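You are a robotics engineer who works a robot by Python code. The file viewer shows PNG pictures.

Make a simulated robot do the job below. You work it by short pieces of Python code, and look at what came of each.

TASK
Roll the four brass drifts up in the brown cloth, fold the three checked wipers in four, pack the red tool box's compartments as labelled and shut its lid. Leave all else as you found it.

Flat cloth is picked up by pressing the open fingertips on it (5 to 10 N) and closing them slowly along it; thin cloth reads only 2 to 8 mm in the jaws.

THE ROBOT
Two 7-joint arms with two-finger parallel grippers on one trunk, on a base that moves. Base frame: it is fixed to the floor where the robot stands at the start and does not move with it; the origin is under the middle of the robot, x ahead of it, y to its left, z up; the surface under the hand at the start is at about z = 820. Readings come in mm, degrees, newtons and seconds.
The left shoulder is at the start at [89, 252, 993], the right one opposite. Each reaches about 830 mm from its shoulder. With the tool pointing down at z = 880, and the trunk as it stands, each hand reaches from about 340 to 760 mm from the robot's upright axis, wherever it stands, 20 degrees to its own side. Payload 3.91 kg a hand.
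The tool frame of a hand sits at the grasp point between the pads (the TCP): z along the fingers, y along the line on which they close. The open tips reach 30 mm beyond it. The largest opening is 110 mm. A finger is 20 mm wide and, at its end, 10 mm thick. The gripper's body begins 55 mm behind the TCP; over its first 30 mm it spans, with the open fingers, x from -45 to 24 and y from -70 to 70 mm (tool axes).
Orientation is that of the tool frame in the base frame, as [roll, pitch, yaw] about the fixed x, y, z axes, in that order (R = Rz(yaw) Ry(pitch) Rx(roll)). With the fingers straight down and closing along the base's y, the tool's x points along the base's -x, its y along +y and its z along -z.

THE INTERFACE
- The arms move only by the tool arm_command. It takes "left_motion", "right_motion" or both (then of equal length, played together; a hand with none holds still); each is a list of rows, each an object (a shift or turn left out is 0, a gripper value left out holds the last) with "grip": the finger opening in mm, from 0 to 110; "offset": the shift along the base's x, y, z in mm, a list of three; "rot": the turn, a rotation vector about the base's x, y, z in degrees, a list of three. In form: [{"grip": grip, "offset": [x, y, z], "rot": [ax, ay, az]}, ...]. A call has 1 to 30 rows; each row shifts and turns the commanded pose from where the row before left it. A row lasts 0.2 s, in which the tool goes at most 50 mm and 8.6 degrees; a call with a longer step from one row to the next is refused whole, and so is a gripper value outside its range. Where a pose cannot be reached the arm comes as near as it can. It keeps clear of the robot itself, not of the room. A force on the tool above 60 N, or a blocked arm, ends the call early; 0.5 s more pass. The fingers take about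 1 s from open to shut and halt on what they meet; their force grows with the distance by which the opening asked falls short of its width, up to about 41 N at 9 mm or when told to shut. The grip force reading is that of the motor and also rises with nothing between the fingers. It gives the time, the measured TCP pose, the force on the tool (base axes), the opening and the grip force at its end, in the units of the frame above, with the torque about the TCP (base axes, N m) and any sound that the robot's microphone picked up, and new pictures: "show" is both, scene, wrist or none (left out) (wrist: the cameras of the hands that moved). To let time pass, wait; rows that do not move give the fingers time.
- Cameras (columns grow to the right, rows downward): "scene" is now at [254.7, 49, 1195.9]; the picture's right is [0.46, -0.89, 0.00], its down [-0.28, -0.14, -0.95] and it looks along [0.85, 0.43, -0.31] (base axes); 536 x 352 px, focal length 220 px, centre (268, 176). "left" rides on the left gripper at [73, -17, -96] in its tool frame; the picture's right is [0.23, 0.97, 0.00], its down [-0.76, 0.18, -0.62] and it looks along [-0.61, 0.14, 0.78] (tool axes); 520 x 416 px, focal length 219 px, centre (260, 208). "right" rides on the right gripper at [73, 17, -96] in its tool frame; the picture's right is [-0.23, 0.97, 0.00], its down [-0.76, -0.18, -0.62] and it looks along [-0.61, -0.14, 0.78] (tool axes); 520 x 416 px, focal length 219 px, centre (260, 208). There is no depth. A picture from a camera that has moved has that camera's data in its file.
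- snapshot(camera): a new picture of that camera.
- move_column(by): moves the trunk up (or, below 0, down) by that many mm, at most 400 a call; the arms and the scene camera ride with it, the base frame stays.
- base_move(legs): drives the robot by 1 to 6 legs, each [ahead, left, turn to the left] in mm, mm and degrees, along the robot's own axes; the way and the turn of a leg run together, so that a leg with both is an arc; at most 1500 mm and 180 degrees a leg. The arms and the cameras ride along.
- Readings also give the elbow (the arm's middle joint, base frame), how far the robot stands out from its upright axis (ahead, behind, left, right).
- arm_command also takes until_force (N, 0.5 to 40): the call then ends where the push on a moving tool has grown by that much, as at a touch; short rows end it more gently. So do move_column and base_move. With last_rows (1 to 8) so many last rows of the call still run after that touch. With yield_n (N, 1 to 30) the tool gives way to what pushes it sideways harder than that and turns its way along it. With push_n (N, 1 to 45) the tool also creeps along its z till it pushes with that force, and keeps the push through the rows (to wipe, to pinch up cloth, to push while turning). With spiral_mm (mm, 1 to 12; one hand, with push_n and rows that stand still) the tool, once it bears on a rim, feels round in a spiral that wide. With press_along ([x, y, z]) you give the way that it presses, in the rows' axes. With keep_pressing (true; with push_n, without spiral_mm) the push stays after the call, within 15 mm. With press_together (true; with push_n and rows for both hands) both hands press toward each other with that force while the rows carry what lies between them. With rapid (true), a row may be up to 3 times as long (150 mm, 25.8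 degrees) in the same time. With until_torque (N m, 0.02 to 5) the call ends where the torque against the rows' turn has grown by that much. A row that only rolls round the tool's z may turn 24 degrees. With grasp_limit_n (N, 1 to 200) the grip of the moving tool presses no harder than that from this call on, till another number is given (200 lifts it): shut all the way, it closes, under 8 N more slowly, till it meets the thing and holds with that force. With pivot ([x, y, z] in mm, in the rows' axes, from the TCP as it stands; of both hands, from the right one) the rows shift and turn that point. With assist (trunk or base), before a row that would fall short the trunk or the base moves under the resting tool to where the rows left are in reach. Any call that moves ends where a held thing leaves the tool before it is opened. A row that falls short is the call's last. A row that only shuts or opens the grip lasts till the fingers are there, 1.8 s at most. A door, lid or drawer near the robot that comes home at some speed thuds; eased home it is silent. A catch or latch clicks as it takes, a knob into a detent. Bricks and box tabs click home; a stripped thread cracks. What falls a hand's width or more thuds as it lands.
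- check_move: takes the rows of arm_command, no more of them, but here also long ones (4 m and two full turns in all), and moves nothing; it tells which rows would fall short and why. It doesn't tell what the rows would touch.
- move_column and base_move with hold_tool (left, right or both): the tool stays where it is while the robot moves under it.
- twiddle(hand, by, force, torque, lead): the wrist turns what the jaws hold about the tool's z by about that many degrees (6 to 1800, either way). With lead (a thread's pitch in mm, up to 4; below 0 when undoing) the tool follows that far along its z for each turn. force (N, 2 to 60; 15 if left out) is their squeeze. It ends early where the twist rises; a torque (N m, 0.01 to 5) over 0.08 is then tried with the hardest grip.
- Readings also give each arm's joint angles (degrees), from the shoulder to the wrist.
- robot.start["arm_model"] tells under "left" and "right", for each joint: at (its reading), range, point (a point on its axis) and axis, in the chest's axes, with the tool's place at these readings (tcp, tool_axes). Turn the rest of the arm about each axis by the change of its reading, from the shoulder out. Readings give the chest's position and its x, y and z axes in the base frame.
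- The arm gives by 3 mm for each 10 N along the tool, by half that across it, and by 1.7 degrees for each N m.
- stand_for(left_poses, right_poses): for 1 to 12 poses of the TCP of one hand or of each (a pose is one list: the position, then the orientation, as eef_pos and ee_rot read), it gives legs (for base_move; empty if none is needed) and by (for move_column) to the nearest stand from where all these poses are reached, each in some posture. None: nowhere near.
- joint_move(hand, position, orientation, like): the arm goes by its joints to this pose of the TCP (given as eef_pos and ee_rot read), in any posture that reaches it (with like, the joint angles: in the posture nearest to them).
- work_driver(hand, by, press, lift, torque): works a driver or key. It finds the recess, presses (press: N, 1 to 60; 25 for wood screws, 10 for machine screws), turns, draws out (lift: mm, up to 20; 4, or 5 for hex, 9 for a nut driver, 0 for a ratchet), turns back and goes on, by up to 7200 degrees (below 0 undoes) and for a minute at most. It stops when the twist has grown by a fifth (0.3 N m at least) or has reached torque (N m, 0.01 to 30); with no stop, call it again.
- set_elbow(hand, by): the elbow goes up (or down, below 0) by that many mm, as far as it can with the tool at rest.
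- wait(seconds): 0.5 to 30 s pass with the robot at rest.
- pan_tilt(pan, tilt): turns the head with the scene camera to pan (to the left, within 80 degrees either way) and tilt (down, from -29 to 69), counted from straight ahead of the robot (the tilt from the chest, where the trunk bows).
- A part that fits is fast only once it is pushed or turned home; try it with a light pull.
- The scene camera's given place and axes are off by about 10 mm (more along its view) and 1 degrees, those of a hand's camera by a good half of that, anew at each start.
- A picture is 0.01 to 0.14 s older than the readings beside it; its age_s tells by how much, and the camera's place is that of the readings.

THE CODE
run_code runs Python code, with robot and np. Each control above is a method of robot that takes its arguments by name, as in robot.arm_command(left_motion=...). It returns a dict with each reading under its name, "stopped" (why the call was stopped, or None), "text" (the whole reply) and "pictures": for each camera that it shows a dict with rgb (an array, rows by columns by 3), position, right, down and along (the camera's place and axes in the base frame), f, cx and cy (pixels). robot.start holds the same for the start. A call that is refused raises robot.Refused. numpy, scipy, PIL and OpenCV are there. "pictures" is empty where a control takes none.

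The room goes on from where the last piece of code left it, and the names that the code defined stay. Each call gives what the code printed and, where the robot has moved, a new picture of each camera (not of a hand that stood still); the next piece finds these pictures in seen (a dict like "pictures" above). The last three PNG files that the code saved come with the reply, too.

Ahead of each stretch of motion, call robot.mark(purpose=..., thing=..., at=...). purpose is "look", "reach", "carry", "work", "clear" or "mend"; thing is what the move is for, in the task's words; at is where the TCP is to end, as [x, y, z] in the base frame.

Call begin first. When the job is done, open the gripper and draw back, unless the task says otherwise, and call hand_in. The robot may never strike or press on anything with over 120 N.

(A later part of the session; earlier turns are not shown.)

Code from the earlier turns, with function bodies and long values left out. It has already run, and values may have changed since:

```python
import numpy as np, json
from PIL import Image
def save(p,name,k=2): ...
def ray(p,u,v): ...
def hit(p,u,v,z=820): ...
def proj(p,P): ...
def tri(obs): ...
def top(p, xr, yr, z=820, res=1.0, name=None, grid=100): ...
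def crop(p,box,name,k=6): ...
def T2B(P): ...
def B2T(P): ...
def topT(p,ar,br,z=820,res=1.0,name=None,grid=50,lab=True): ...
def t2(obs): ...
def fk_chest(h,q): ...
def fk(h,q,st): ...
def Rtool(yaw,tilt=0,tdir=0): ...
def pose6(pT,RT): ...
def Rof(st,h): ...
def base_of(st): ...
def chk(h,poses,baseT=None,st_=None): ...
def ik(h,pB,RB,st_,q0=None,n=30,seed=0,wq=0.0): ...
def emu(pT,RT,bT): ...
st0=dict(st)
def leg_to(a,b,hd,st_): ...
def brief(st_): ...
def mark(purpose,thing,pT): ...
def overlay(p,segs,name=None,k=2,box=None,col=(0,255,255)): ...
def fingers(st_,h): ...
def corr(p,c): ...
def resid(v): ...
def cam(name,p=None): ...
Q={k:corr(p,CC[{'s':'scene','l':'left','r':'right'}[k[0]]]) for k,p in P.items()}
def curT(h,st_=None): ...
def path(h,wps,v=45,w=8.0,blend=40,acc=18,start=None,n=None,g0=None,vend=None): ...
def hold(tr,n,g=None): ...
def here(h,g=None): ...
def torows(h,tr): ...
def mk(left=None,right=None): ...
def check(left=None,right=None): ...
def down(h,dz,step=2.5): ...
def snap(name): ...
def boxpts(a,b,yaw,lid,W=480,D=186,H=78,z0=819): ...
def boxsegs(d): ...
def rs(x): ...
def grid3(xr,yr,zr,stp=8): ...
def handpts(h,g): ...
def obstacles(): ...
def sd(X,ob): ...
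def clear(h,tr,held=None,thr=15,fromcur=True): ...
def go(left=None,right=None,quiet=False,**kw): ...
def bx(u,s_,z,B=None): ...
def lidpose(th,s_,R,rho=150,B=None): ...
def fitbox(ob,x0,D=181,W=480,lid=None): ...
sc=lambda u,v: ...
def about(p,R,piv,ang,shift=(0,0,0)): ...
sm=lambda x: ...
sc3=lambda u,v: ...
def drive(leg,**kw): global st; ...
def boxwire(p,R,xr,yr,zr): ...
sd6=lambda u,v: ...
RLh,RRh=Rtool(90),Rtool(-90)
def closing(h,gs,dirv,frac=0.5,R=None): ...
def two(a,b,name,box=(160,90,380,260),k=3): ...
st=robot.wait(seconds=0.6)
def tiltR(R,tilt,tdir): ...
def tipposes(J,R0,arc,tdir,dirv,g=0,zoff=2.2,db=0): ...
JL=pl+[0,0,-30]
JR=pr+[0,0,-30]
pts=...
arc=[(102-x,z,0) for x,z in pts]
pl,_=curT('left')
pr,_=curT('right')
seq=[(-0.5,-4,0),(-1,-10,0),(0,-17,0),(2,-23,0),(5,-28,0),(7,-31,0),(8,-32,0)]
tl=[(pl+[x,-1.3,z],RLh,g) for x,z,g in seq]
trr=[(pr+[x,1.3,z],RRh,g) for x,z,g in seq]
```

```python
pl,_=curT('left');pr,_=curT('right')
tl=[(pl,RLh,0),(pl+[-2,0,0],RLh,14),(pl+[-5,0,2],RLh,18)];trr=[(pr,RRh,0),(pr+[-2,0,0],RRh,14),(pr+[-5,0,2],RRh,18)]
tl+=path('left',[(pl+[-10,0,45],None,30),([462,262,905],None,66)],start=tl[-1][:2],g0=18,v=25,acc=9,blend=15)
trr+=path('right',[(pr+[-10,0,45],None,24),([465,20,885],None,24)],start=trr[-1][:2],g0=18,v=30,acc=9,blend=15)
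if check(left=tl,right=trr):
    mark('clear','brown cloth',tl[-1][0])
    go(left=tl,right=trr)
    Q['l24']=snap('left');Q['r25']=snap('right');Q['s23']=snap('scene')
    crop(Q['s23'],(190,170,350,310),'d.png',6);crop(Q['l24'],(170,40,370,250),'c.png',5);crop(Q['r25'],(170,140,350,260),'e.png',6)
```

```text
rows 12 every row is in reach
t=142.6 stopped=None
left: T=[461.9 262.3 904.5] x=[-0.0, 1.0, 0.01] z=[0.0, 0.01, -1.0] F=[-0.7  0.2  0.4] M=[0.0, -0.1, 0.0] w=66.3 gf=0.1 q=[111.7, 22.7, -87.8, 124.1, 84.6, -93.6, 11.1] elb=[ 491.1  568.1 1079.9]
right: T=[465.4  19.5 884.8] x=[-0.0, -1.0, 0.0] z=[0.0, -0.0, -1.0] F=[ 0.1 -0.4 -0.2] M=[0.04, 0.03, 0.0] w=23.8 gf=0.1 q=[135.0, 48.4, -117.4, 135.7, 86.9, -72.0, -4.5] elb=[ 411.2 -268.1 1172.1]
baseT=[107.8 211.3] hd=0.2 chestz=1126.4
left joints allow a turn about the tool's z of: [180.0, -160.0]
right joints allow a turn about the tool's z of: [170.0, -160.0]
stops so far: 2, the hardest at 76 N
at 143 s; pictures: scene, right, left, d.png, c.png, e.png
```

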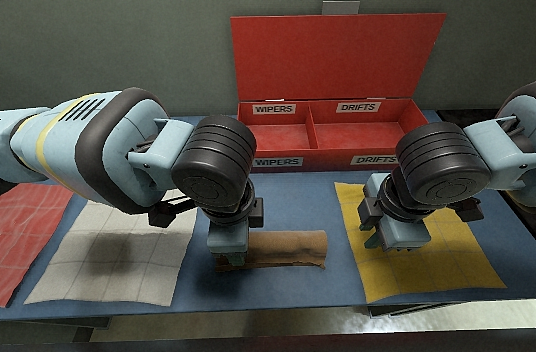

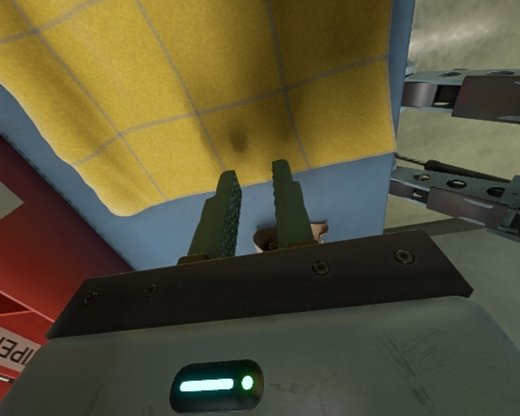

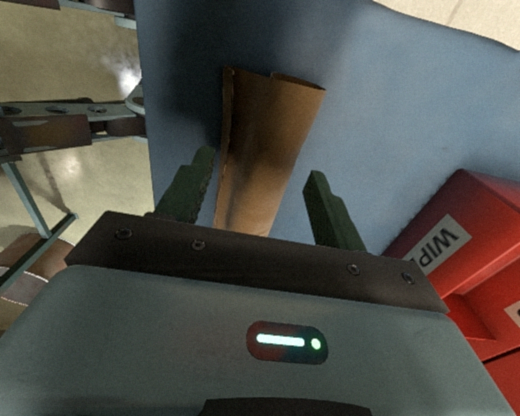

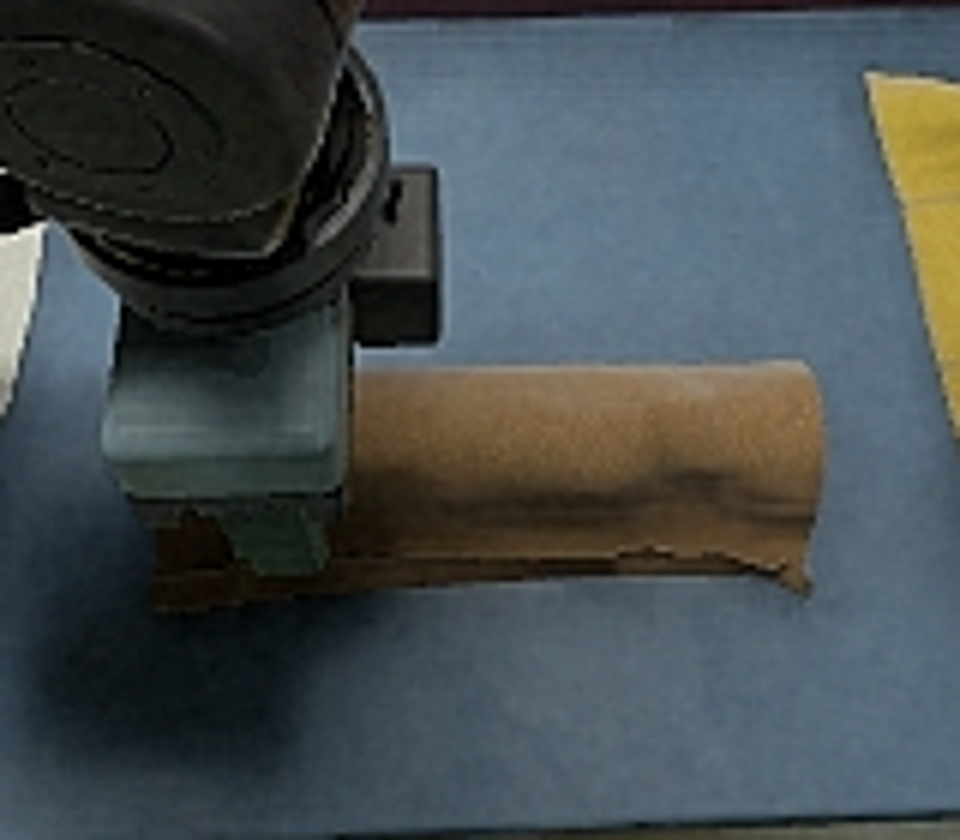

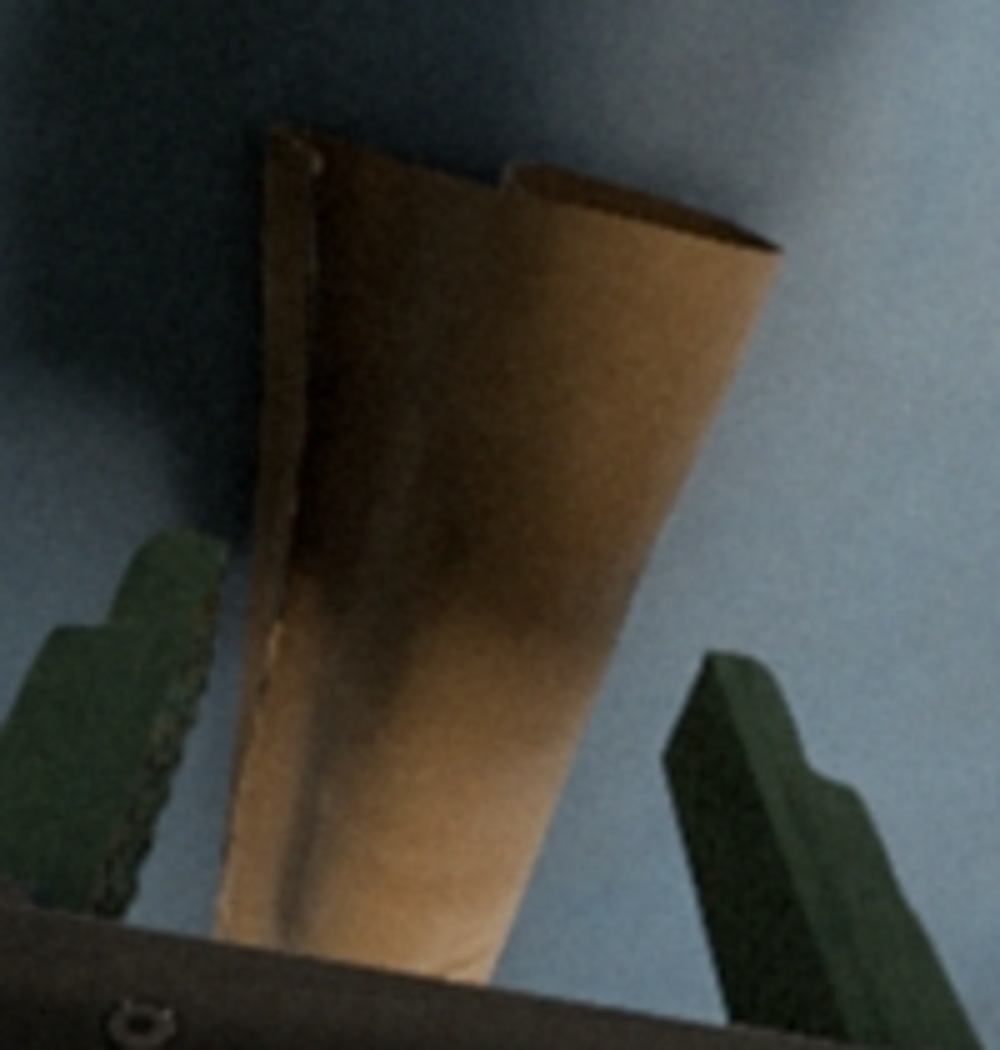

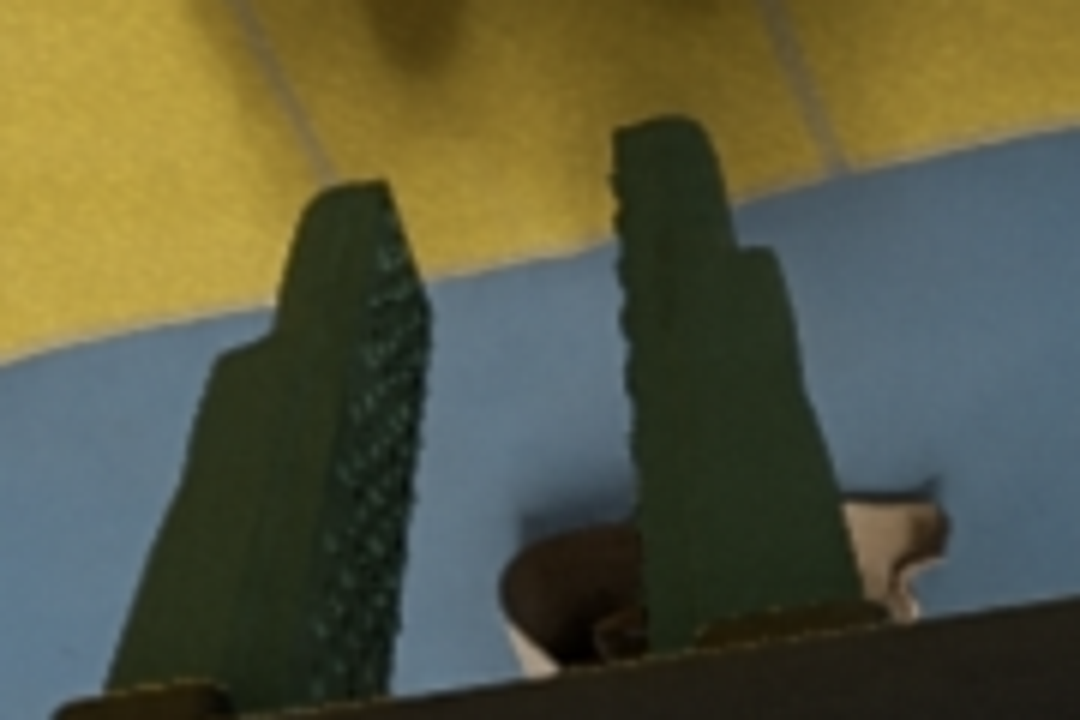

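```python
tl=path('left',[([470.5,210,900],RLh,57),([470.5,210,852.5],RLh,57)],v=18,acc=8,blend=15)
trr=path('right',[([468,30,900],RRh,90)],v=8,acc=4)
if check(left=tl,right=trr):
    mark('reach','roll of drifts',tl[-1][0])
    go(left=tl,right=trr,quiet=True)
    pl,_=curT('left')
    tl=[(pl+[x,0,0],RLh,g) for x,g in [(1.5,50),(3,44),(4.5,38),(5,32),(5,0),(5,0),(5,0),(5,0)]]
    go(left=tl,grasp_limit_n=28)
    Q['l24']=snap('left');Q['r25']=snap('right');Q['s23']=snap('scene')
    crop(Q['s23'],(190,170,350,310),'d.png',6);crop(Q['l24'],(170,0,370,250),'c.png',4);crop(Q['r25'],(170,140,350,260),'e.png',6)
```

```text
rows 8 every row is in reach
t=146.9 stopped=None
left: T=[474.9 209.9 851.9] x=[0.0, 1.0, 0.0] z=[-0.0, 0.0, -1.0] F=[-0.6  0.5  0.5] M=[-0.08, -0.01, 0.0] w=30.0 gf=24.6 q=[107.2, 13.7, -93.0, 113.0, 78.0, -89.3, 9.6] elb=[ 498.7  517.3 1052.9]
right: T=[468.1  30.1 900.1] x=[-0.0, -1.0, 0.0] z=[-0.0, -0.0, -1.0] F=[ 0.2 -0.3 -0.3] M=[0.03, 0.06, 0.0] w=90.4 gf=0.0 q=[136.6, 46.3, -116.2, 134.7, 90.3, -72.4, -4.2] elb=[ 416.7 -259.3 1183.8]
baseT=[107.8 211.3] hd=0.2 chestz=1127.8
left joints allow a turn about the tool's z of: [180.0, -170.0]
stops so far: 2, the hardest at 76 N
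at 147 s; pictures: scene, right, left, d.png, c.png, e.png
```

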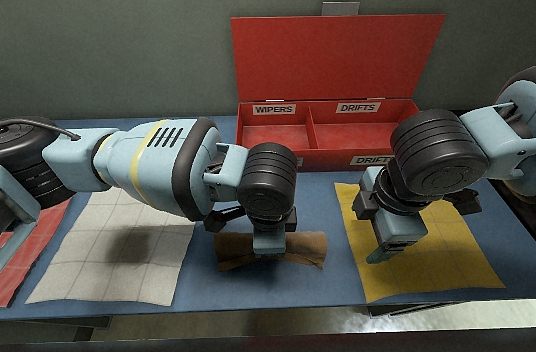

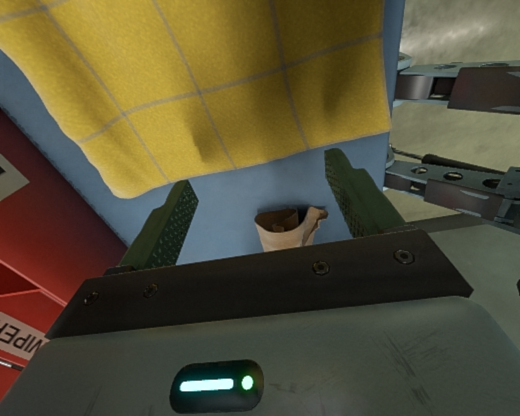

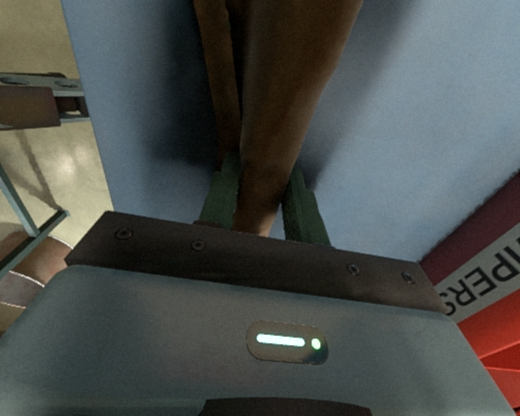

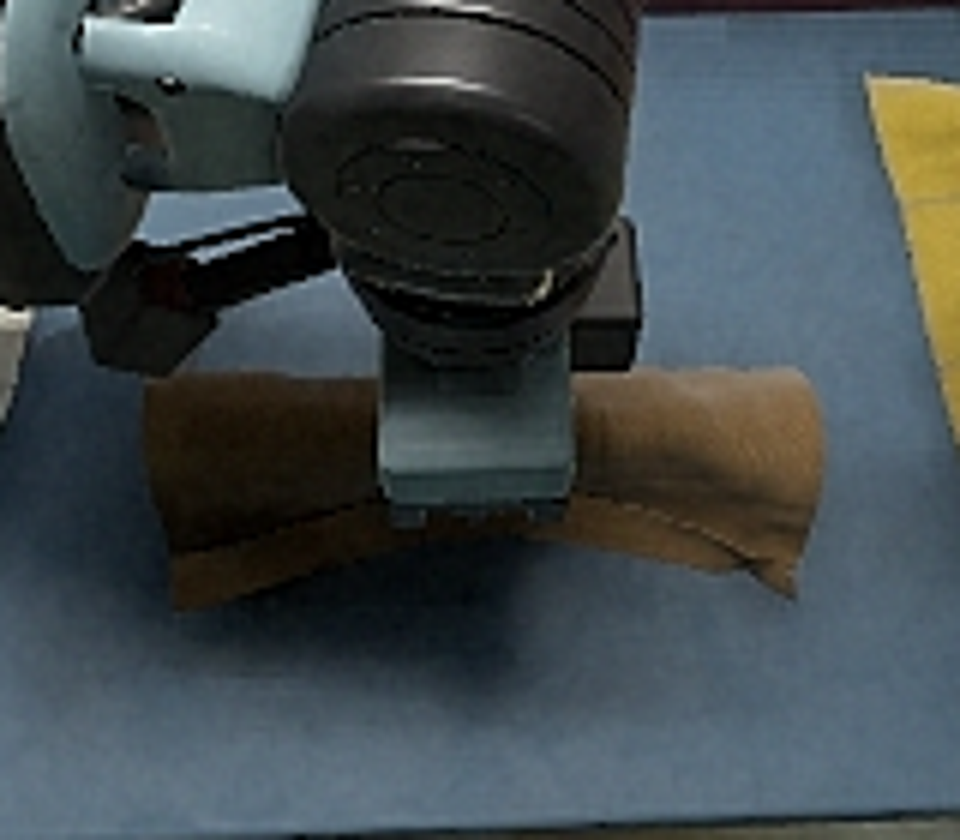

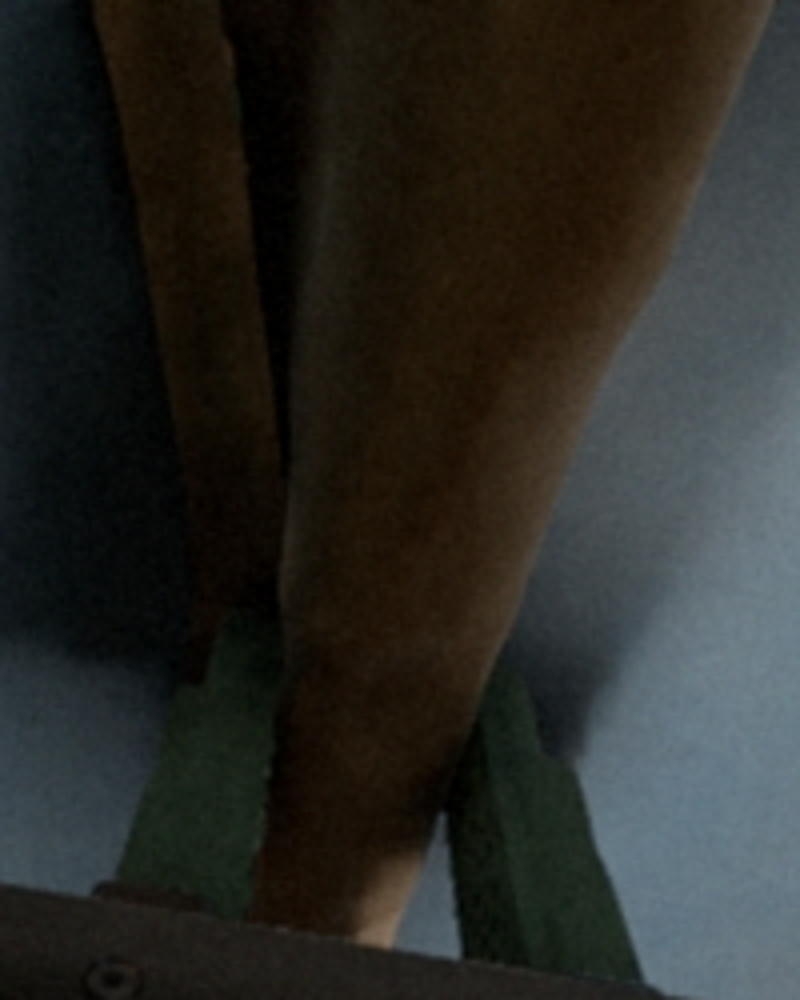

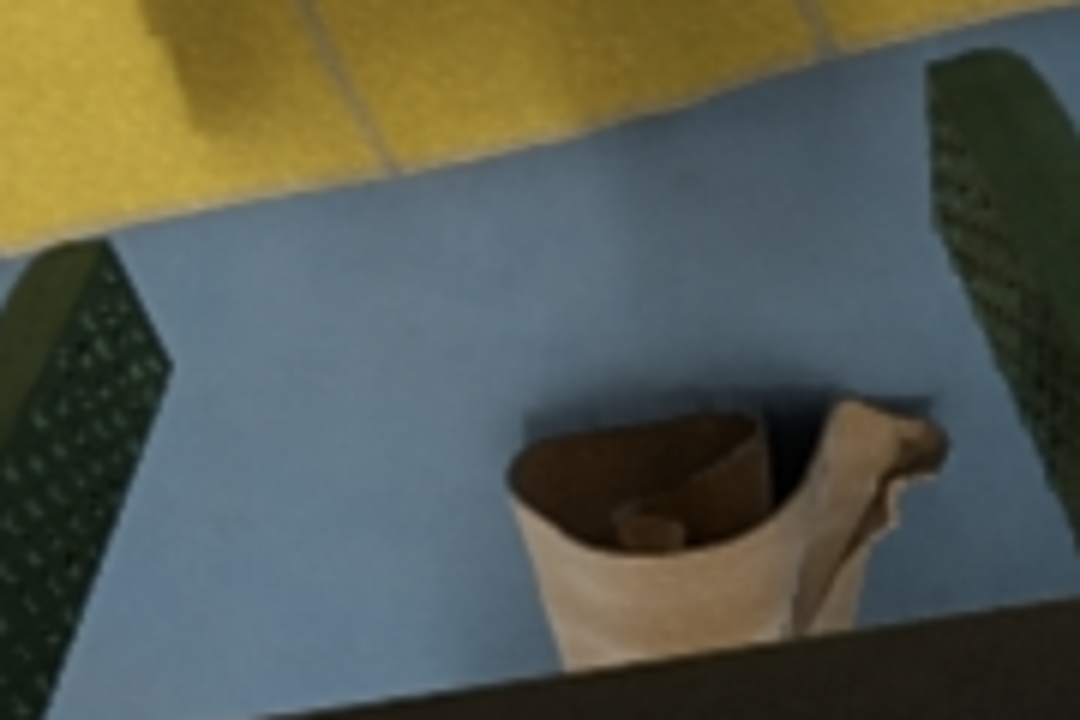

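```python
pl,_=curT('left');J=pl+[0,0,-30]
arc=[(0,4,0),(2,12,0),(8,24,0),(18,36,2),(30,42,5),(40,42,8),(45,38,10)]
tl=tipposes(J,RLh,arc,0,[1,0,0],zoff=0)
mark('work','roll of drifts',tl[-1][0])
go(left=tl+hold(tl,2))
Q['l24']=snap('left');Q['r25']=snap('right');Q['s23']=snap('scene')
crop(Q['s23'],(190,150,350,290),'d.png',6);crop(Q['r25'],(150,150,330,270),'e.png',6)
```

```text
t=149.0 stopped=None
left: T=[514.8 210.  889.3] x=[0.0, 1.0, -0.0] z=[0.18, -0.0, -0.98] F=[-0.3  0.3 -6.5] M=[-0.06, -0.01, 0.0] w=29.7 gf=22.9 q=[112.9, 13.9, -92.1, 113.6, 73.5, -90.6, 9.8] elb=[ 503.2  517.7 1084.8]
right: T=[468.4  30.  899.9] x=[-0.0, -1.0, 0.0] z=[-0.0, -0.0, -1.0] F=[ 0.2 -0.3 -0.4] M=[0.04, 0.04, -0.01] w=90.4 gf=0.1 q=[136.7, 46.3, -116.1, 134.8, 90.4, -72.5, -4.2] elb=[ 416.7 -259.3 1183.8]
baseT=[107.8 211.3] hd=0.2 chestz=1127.4
left joints allow a turn about the tool's z of: [180.0, -170.0]
stops so far: 2, the hardest at 76 N
at 149 s; pictures: scene, left, d.png, e.png
```

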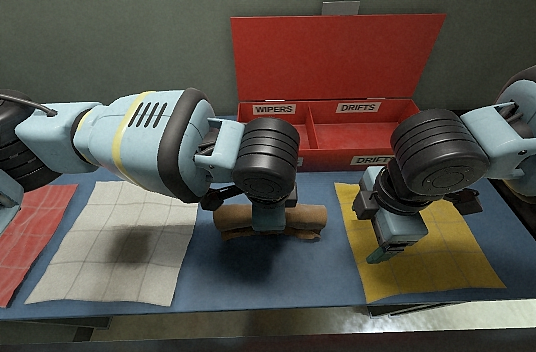

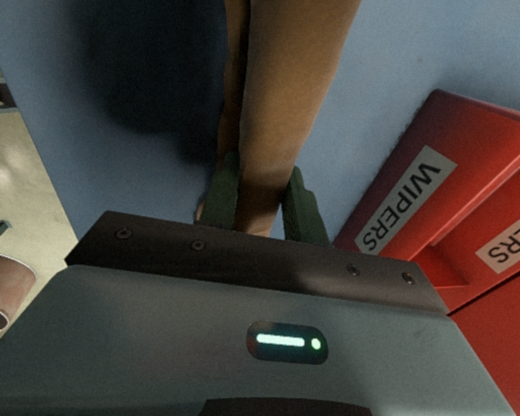

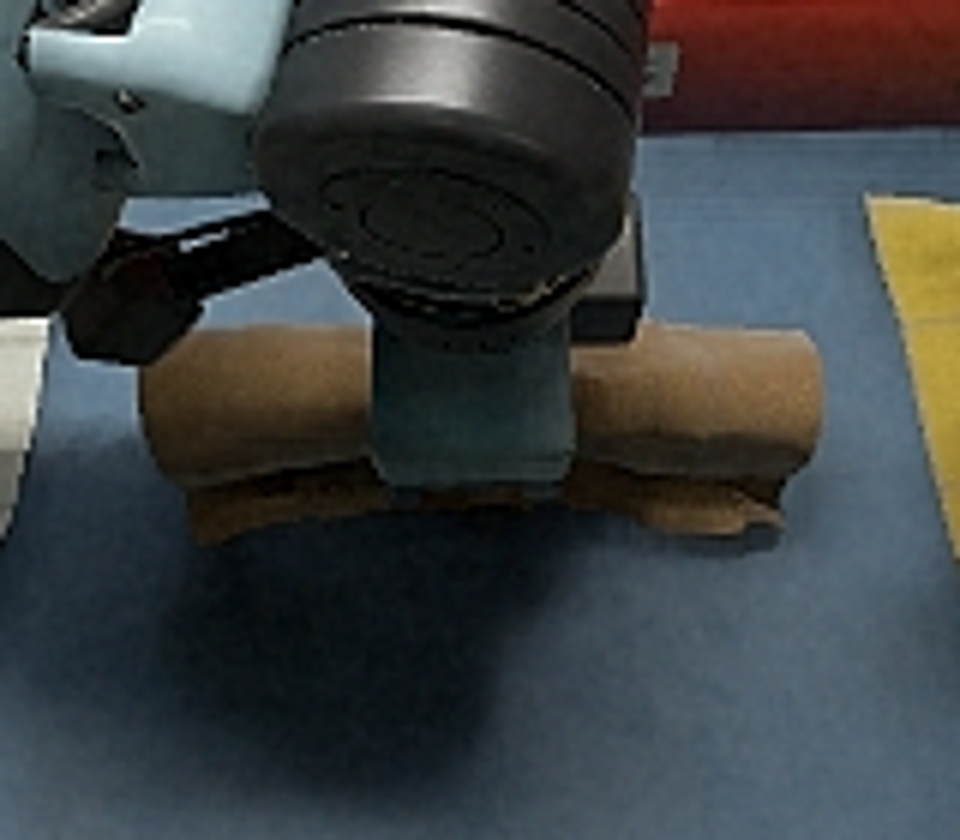

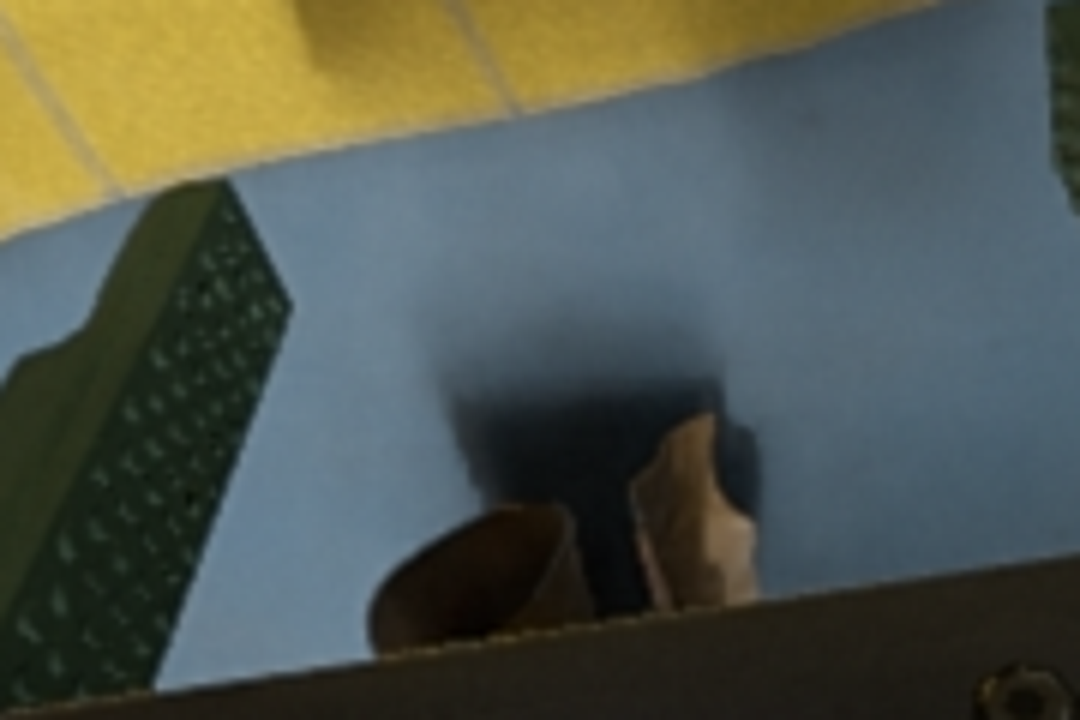

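```python
arc=[(45,31,11),(43,23,12),(39,17,13),(32,13,14),(23,11,14),(13,9.5,14),(4,8.5,13),(-2,7.5,12),(-4,7,12)]
tl=tipposes(J,RLh,arc,0,[1,0,0],zoff=0)
go(left=tl,quiet=True)
pl,Rl=curT('left')
go(left=[(pl+[-0.3*i,0,-1.5*i],Rl,0) for i in range(1,8)],until_force=6)
Q['l24']=snap('left');Q['r25']=snap('right');Q['s23']=snap('scene')
crop(Q['s23'],(190,150,350,290),'d.png',6);crop(Q['r25'],(180,150,360,270),'e.png',6)
```

```text
t=152.6 stopped=stopped in row 4 (left hand): the force on the tool changed by as much as was asked; the commanded pose now lies on the row's line, as far along as the tool got
left: T=[464.2 210.2 856.8] x=[0.0, 1.0, -0.0] z=[0.2, -0.0, -0.98] F=[-0.   0.9 -1.1] M=[-0.08, -0.03, -0.01] w=29.7 gf=22.9 q=[108.9, 12.3, -96.1, 121.3, 66.7, -91.9, 19.6] elb=[ 500.9  508.7 1059.9]
right: T=[468.1  30.1 900. ] x=[-0.0, -1.0, 0.0] z=[-0.0, -0.0, -1.0] F=[ 0.3 -0.3 -0.2] M=[0.04, 0.06, 0.0] w=90.4 gf=0.1 q=[136.7, 46.3, -116.1, 134.8, 90.4, -72.5, -4.2] elb=[ 416.7 -259.3 1183.8]
baseT=[107.8 211.3] hd=0.2 chestz=1127.4
left joints allow a turn about the tool's z of: [200.0, -160.0]
stops so far: 2, the hardest at 76 N
stopped in row 4 (left hand): the force on the tool changed by as much as was asked; the commanded pose now lies on the row's line, as far along as the tool got
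at 153 s; pictures: scene, left, d.png, e.png
```

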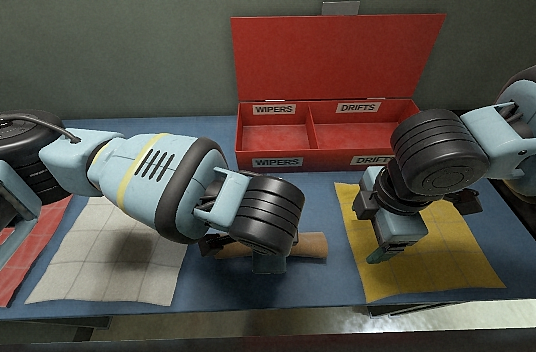

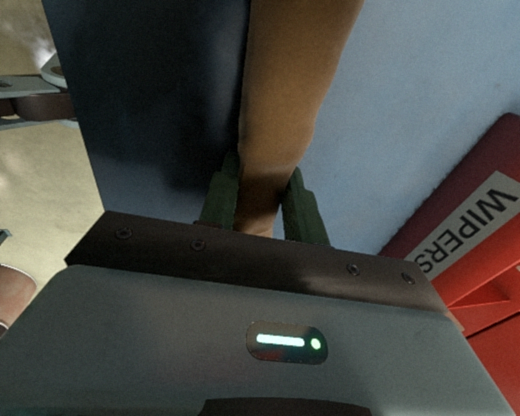

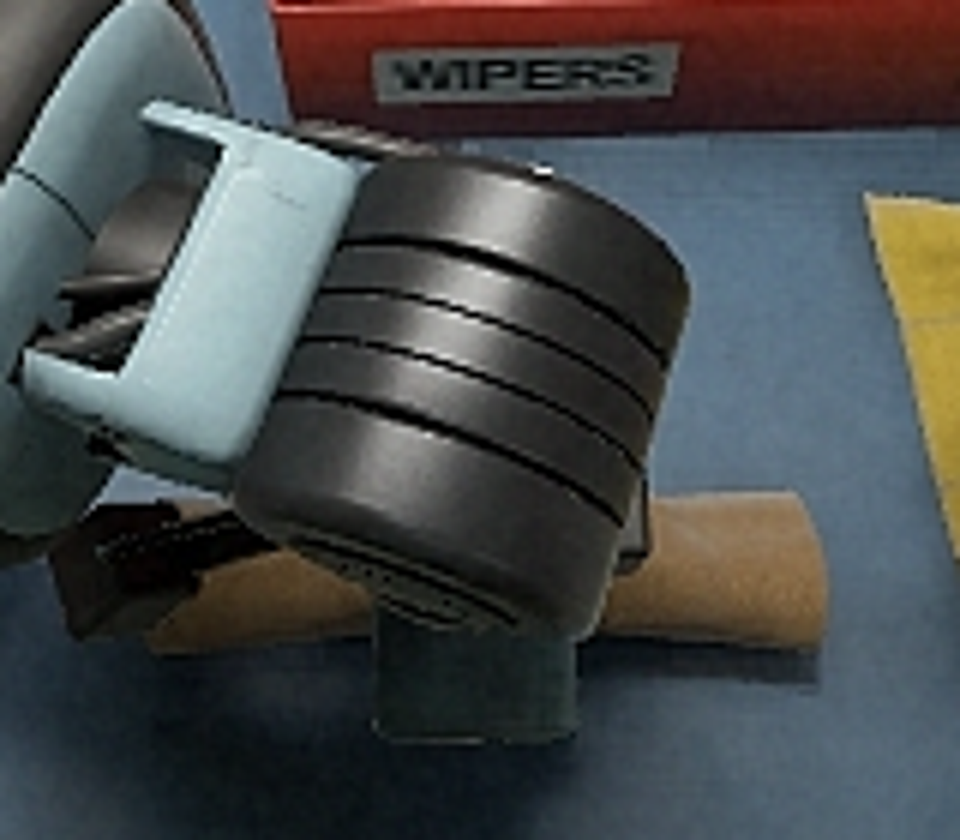

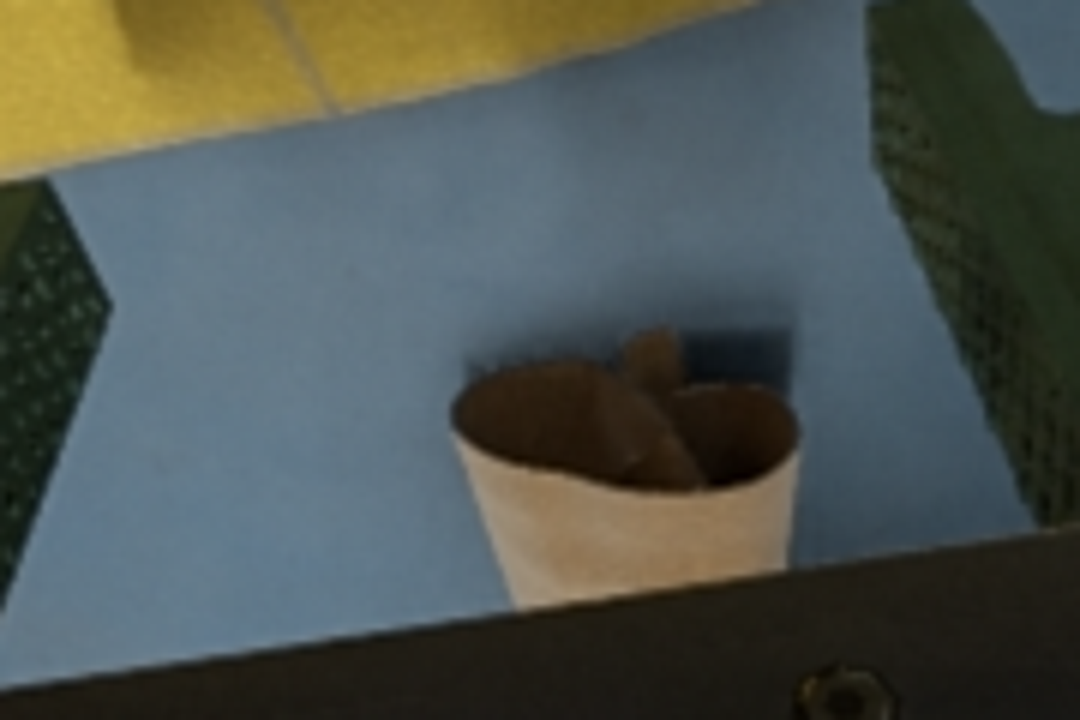

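```python
pl,Rl=curT('left');pr,_=curT('right')
tl=[(pl,Rl,30),(pl+[0,0,1],Rl,38),(pl+[0,0,2.5],Rl,46),(pl+[0,0,4],Rl,52)]
tl+=path('left',[(pl+[-6,0,50],None,50),([560,325,960],RLh,24)],start=tl[-1][:2],g0=52,v=35,acc=10,blend=20)
trr=here('right')*4+path('right',[([560,95,960],RRh,24)],v=15,acc=6,n=len(tl)-4)
clear('left',tl,None,20);clear('right',trr,None,20)
if check(left=tl,right=trr):
    mark('clear','roll of drifts',tl[-1][0])
    go(left=tl,right=trr,grasp_limit_n=200)
    Q['s24']=snap('scene');crop(Q['s24'],(190,170,350,310),'d.png',6)
    Q['r26']=snap('right');crop(Q['r26'],(180,60,460,260),'e.png',4)
```

```text
left clearance: {'fing-table': (4.3, 1)}
right clearance: {}
rows 15 every row is in reach
t=156.1 stopped=None
left: T=[560.5 324.9 958.8] x=[0.0, 1.0, -0.0] z=[-0.0, -0.0, -1.0] F=[-0.4  0.3 -0.5] M=[-0.02, -0.07, 0.0] w=23.4 gf=0.0 q=[116.5, 32.0, -82.3, 110.9, 91.0, -96.7, -11.5] elb=[ 471.7  618.8 1112.1]
right: T=[559.6  94.7 959.5] x=[-0.0, -1.0, 0.0] z=[-0.0, -0.0, -1.0] F=[ 0.2 -0.3 -0.1] M=[0.03, 0.05, 0.0] w=25.4 gf=0.0 q=[138.5, 32.1, -108.3, 112.1, 103.2, -77.3, -13.9] elb=[ 457.8 -189.4 1210.9]
baseT=[107.8 211.3] hd=0.2 chestz=1127.6
left joints allow a turn about the tool's z of: [160.0, -180.0]
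right joints allow a turn about the tool's z of: [200.0, -160.0]
stops so far: 2, the hardest at 76 N
at 156 s; pictures: scene, right, left, d.png, e.png
```

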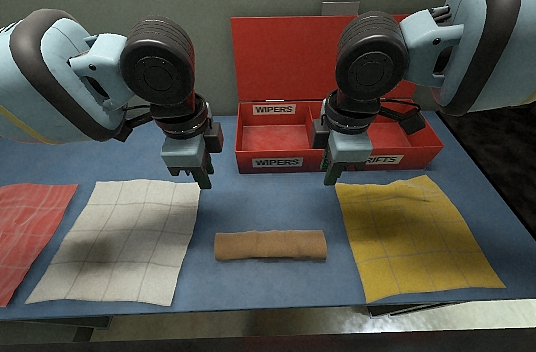

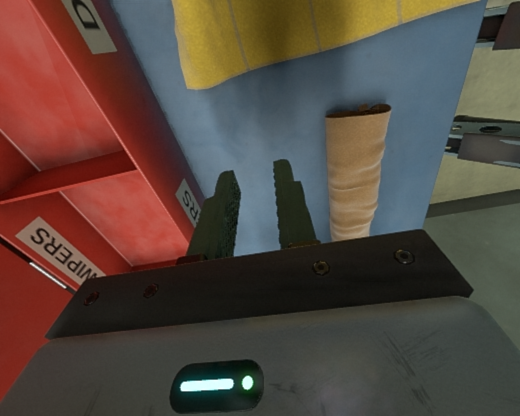

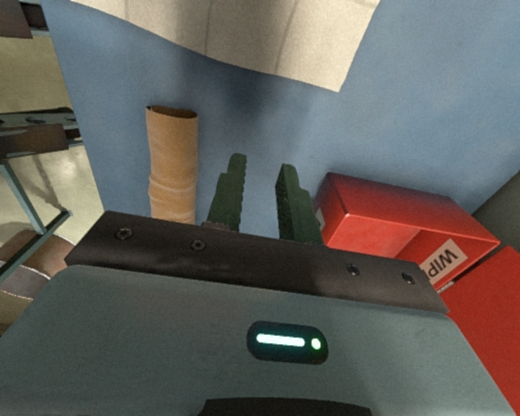

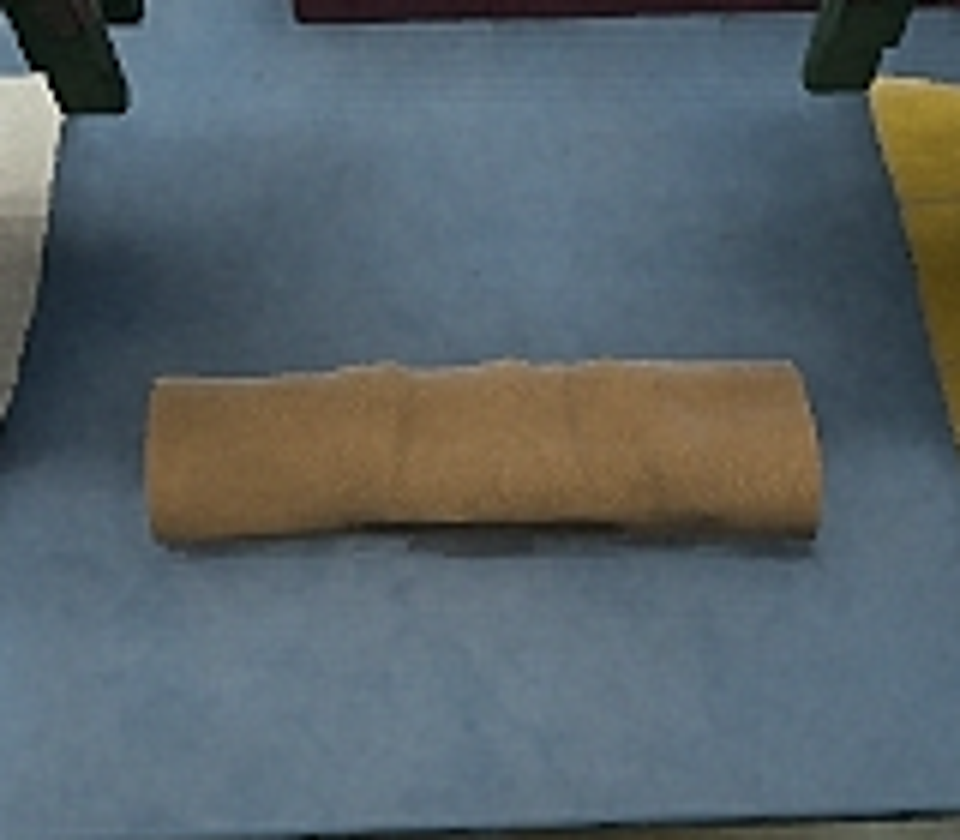

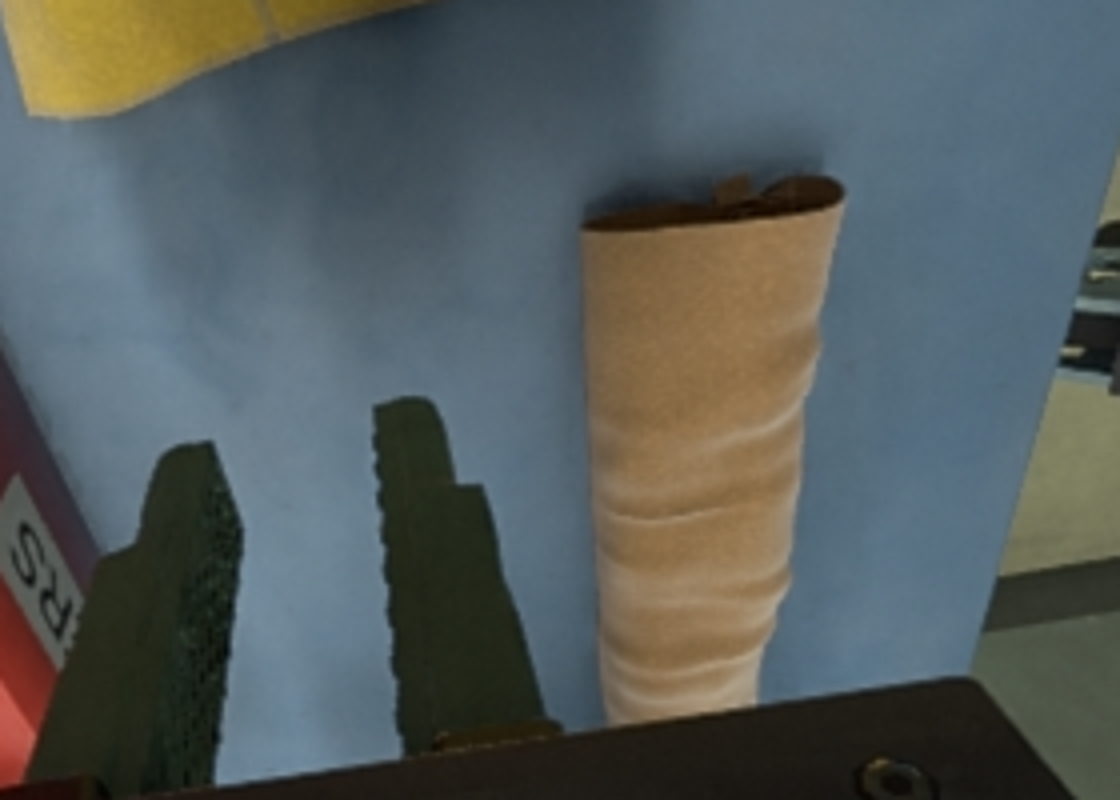

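```python
topT(Q['s24'],(340,680),(-260,100),z=820,res=0.4,grid=20,name='t1.png')
for bT in [(20,-85,0),(0,-60,0)]:
    print(bT)
    for h,b_,R0,q0 in [('left',25,RLh,st['left_joint angles']),('right',-198,RRh,st['right_joint angles'])]:
        for pT,RT in [([620,b_,850],R0),([500,b_,930],tiltR(R0,12,0)),([378,b_,850],tiltR(R0,30,0))]:
            e,q,m,el=ik(h,*emu(pT,RT,bT),st0,q0=q0)[0];print(h,pT,round(e,1),q,round(m),el)
```

```text
(20, -85, 0)
left [620, 25, 850] 0.0 [109.4  19.2 -88.7  71.   82.5 -85.6 -38. ] 29 [ 388.2  332.9 1067.3]
left [500, 25, 930] 0.0 [114.7  33.1 -86.  114.2  76.1 -91.2  -9.5] 24 [ 362.7  408.3 1100.3]
left [378, 25, 850] 0.0 [ 100.7   32.7  -99.3  142.8   37.7 -101.1   18.2] 1 [ 348.6  406.5 1022.6]
right [620, -198, 850] 0.0 [ 122.2   17.4 -111.1   71.3  100.2  -72.4  -38.5] 36 [ 393.7 -325.2 1128. ]
right [500, -198, 930] 0.0 [ 136.6   30.6 -111.4  114.4   87.3  -71.2   -6.8] 30 [ 356.8 -397.7 1200.8]
right [378, -198, 850] 0.0 [ 118.7   28.3 -115.8  143.1   42.8  -89.7   31.2] 1 [ 373.7 -386.2 1106. ]
(0, -60, 0)
left [620, 25, 850] 0.0 [109.8  12.6 -88.8  61.1  83.  -85.4 -41.3] 30 [ 395.6  295.1 1068.5]
left [500, 25, 930] 0.0 [115.2  28.  -86.5 107.7  76.1 -90.6 -10.8] 24 [ 375.5  381.5 1102.2]
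left [378, 25, 850] 0.0 [102.2  28.3 -98.6 137.1  40.  -99.5  17.7] 7 [ 361.8  383.2 1027.5]
right [620, -198, 850] 0.0 [ 121.4   18.2 -110.8   66.2  100.9  -73.1  -44.2] 36 [ 392.8 -329.6 1123.7]
right [500, -198, 930] 0.0 [ 136.5   33.8 -112.2  111.9   87.7  -70.7  -12.5] 32 [ 349.  -414.  1197.4]
right [378, -198, 850] 0.0 [ 119.6   35.3 -116.4  142.4   41.5  -85.5   24.9] 2 [ 355.2 -422.5 1110.1]
at 156 s; pictures: t1.png
```

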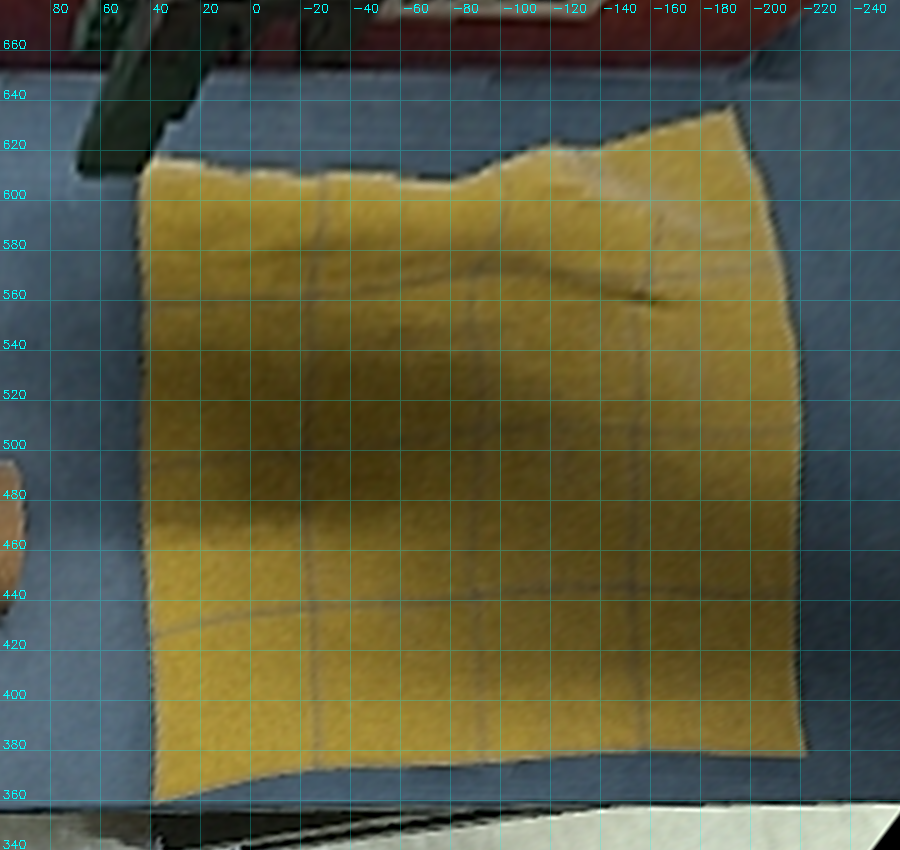

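```python
mark('reach','yellow wiper',[603,20,865])
drive(leg_to(0,-80,0,st))
tl=path('left',[([602,19,900],RLh,24),([603,19,866],RLh,24)],v=35,acc=10,blend=20)
trr=path('right',[([616,-172,900],RRh,24),([618,-172,868],RRh,24)],v=35,acc=10,blend=20)
clear('left',tl,None,20);clear('right',trr,None,20)
if check(left=tl,right=trr):
    go(left=tl,right=trr)
    Q['l']=snap('left');Q['r']=snap('right')
    a=topT(Q['l'],(540,670),(-60,70),z=819,res=0.22,grid=10);b=topT(Q['r'],(540,670),(-230,-100),z=821,res=0.22,grid=10)
    Image.fromarray(np.hstack([a,b])).save('t1.png');two(Q['l'],Q['r'],'c.png')
```

```text
t=159.5 stopped=None
left: T=[451.1  32.3 959. ] x=[0.01, 1.0, -0.0] z=[-0.0, -0.0, -1.0] F=[-0.1  0.4  0.4] M=[-0.04, -0.03, 0.01] w=23.4 gf=0.1 q=[116.5, 32.1, -82.3, 111.0, 91.0, -96.7, -11.4] elb=[ 363.1  326.5 1112. ]
right: T=[ 449.2 -198.3  959.7] x=[-0.01, -1.0, 0.0] z=[-0.0, -0.0, -1.0] F=[ 0.4 -0.1  0.1] M=[0.01, 0.05, 0.0] w=25.4 gf=0.1 q=[138.5, 32.1, -108.3, 112.1, 103.2, -77.4, -13.9] elb=[ 346.2 -481.8 1211. ]
baseT=[ -0.6 -77.9] hd=0.1 chestz=1127.3
stops so far: 2, the hardest at 76 N
left clearance: {'fing-table': (18.0, 9)}
right clearance: {'fing-front': (10.8, 10), 'fing-rw': (17.8, 10)}
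rows 10 every row is in reach
t=162.0 stopped=None
left: T=[603.4  19.  866.3] x=[-0.0, 1.0, 0.0] z=[0.0, 0.0, -1.0] F=[-0.   0.4  0.3] M=[-0.05, -0.03, 0.01] w=23.4 gf=0.1 q=[109.9, 16.6, -86.8, 68.4, 81.9, -87.8, -38.1] elb=[ 390.   240.7 1072.1]
right: T=[ 617.4 -171.8  868.2] x=[0.0, -1.0, 0.0] z=[0.0, -0.0, -1.0] F=[ 0.1 -0.3 -0.1] M=[0.05, 0.04, 0.01] w=25.4 gf=0.0 q=[121.5, 12.6, -108.4, 62.7, 100.9, -75.9, -42.0] elb=[ 395.1 -374.2 1128. ]
baseT=[ -0.7 -78.1] hd=0.1 chestz=1127.8
left joints allow a turn about the tool's z of: [130.0, -210.0]
right joints allow a turn about the tool's z of: [220.0, -130.0]
stops so far: 2, the hardest at 76 N
at 162 s; pictures: scene, right, left, t1.png, c.png
```

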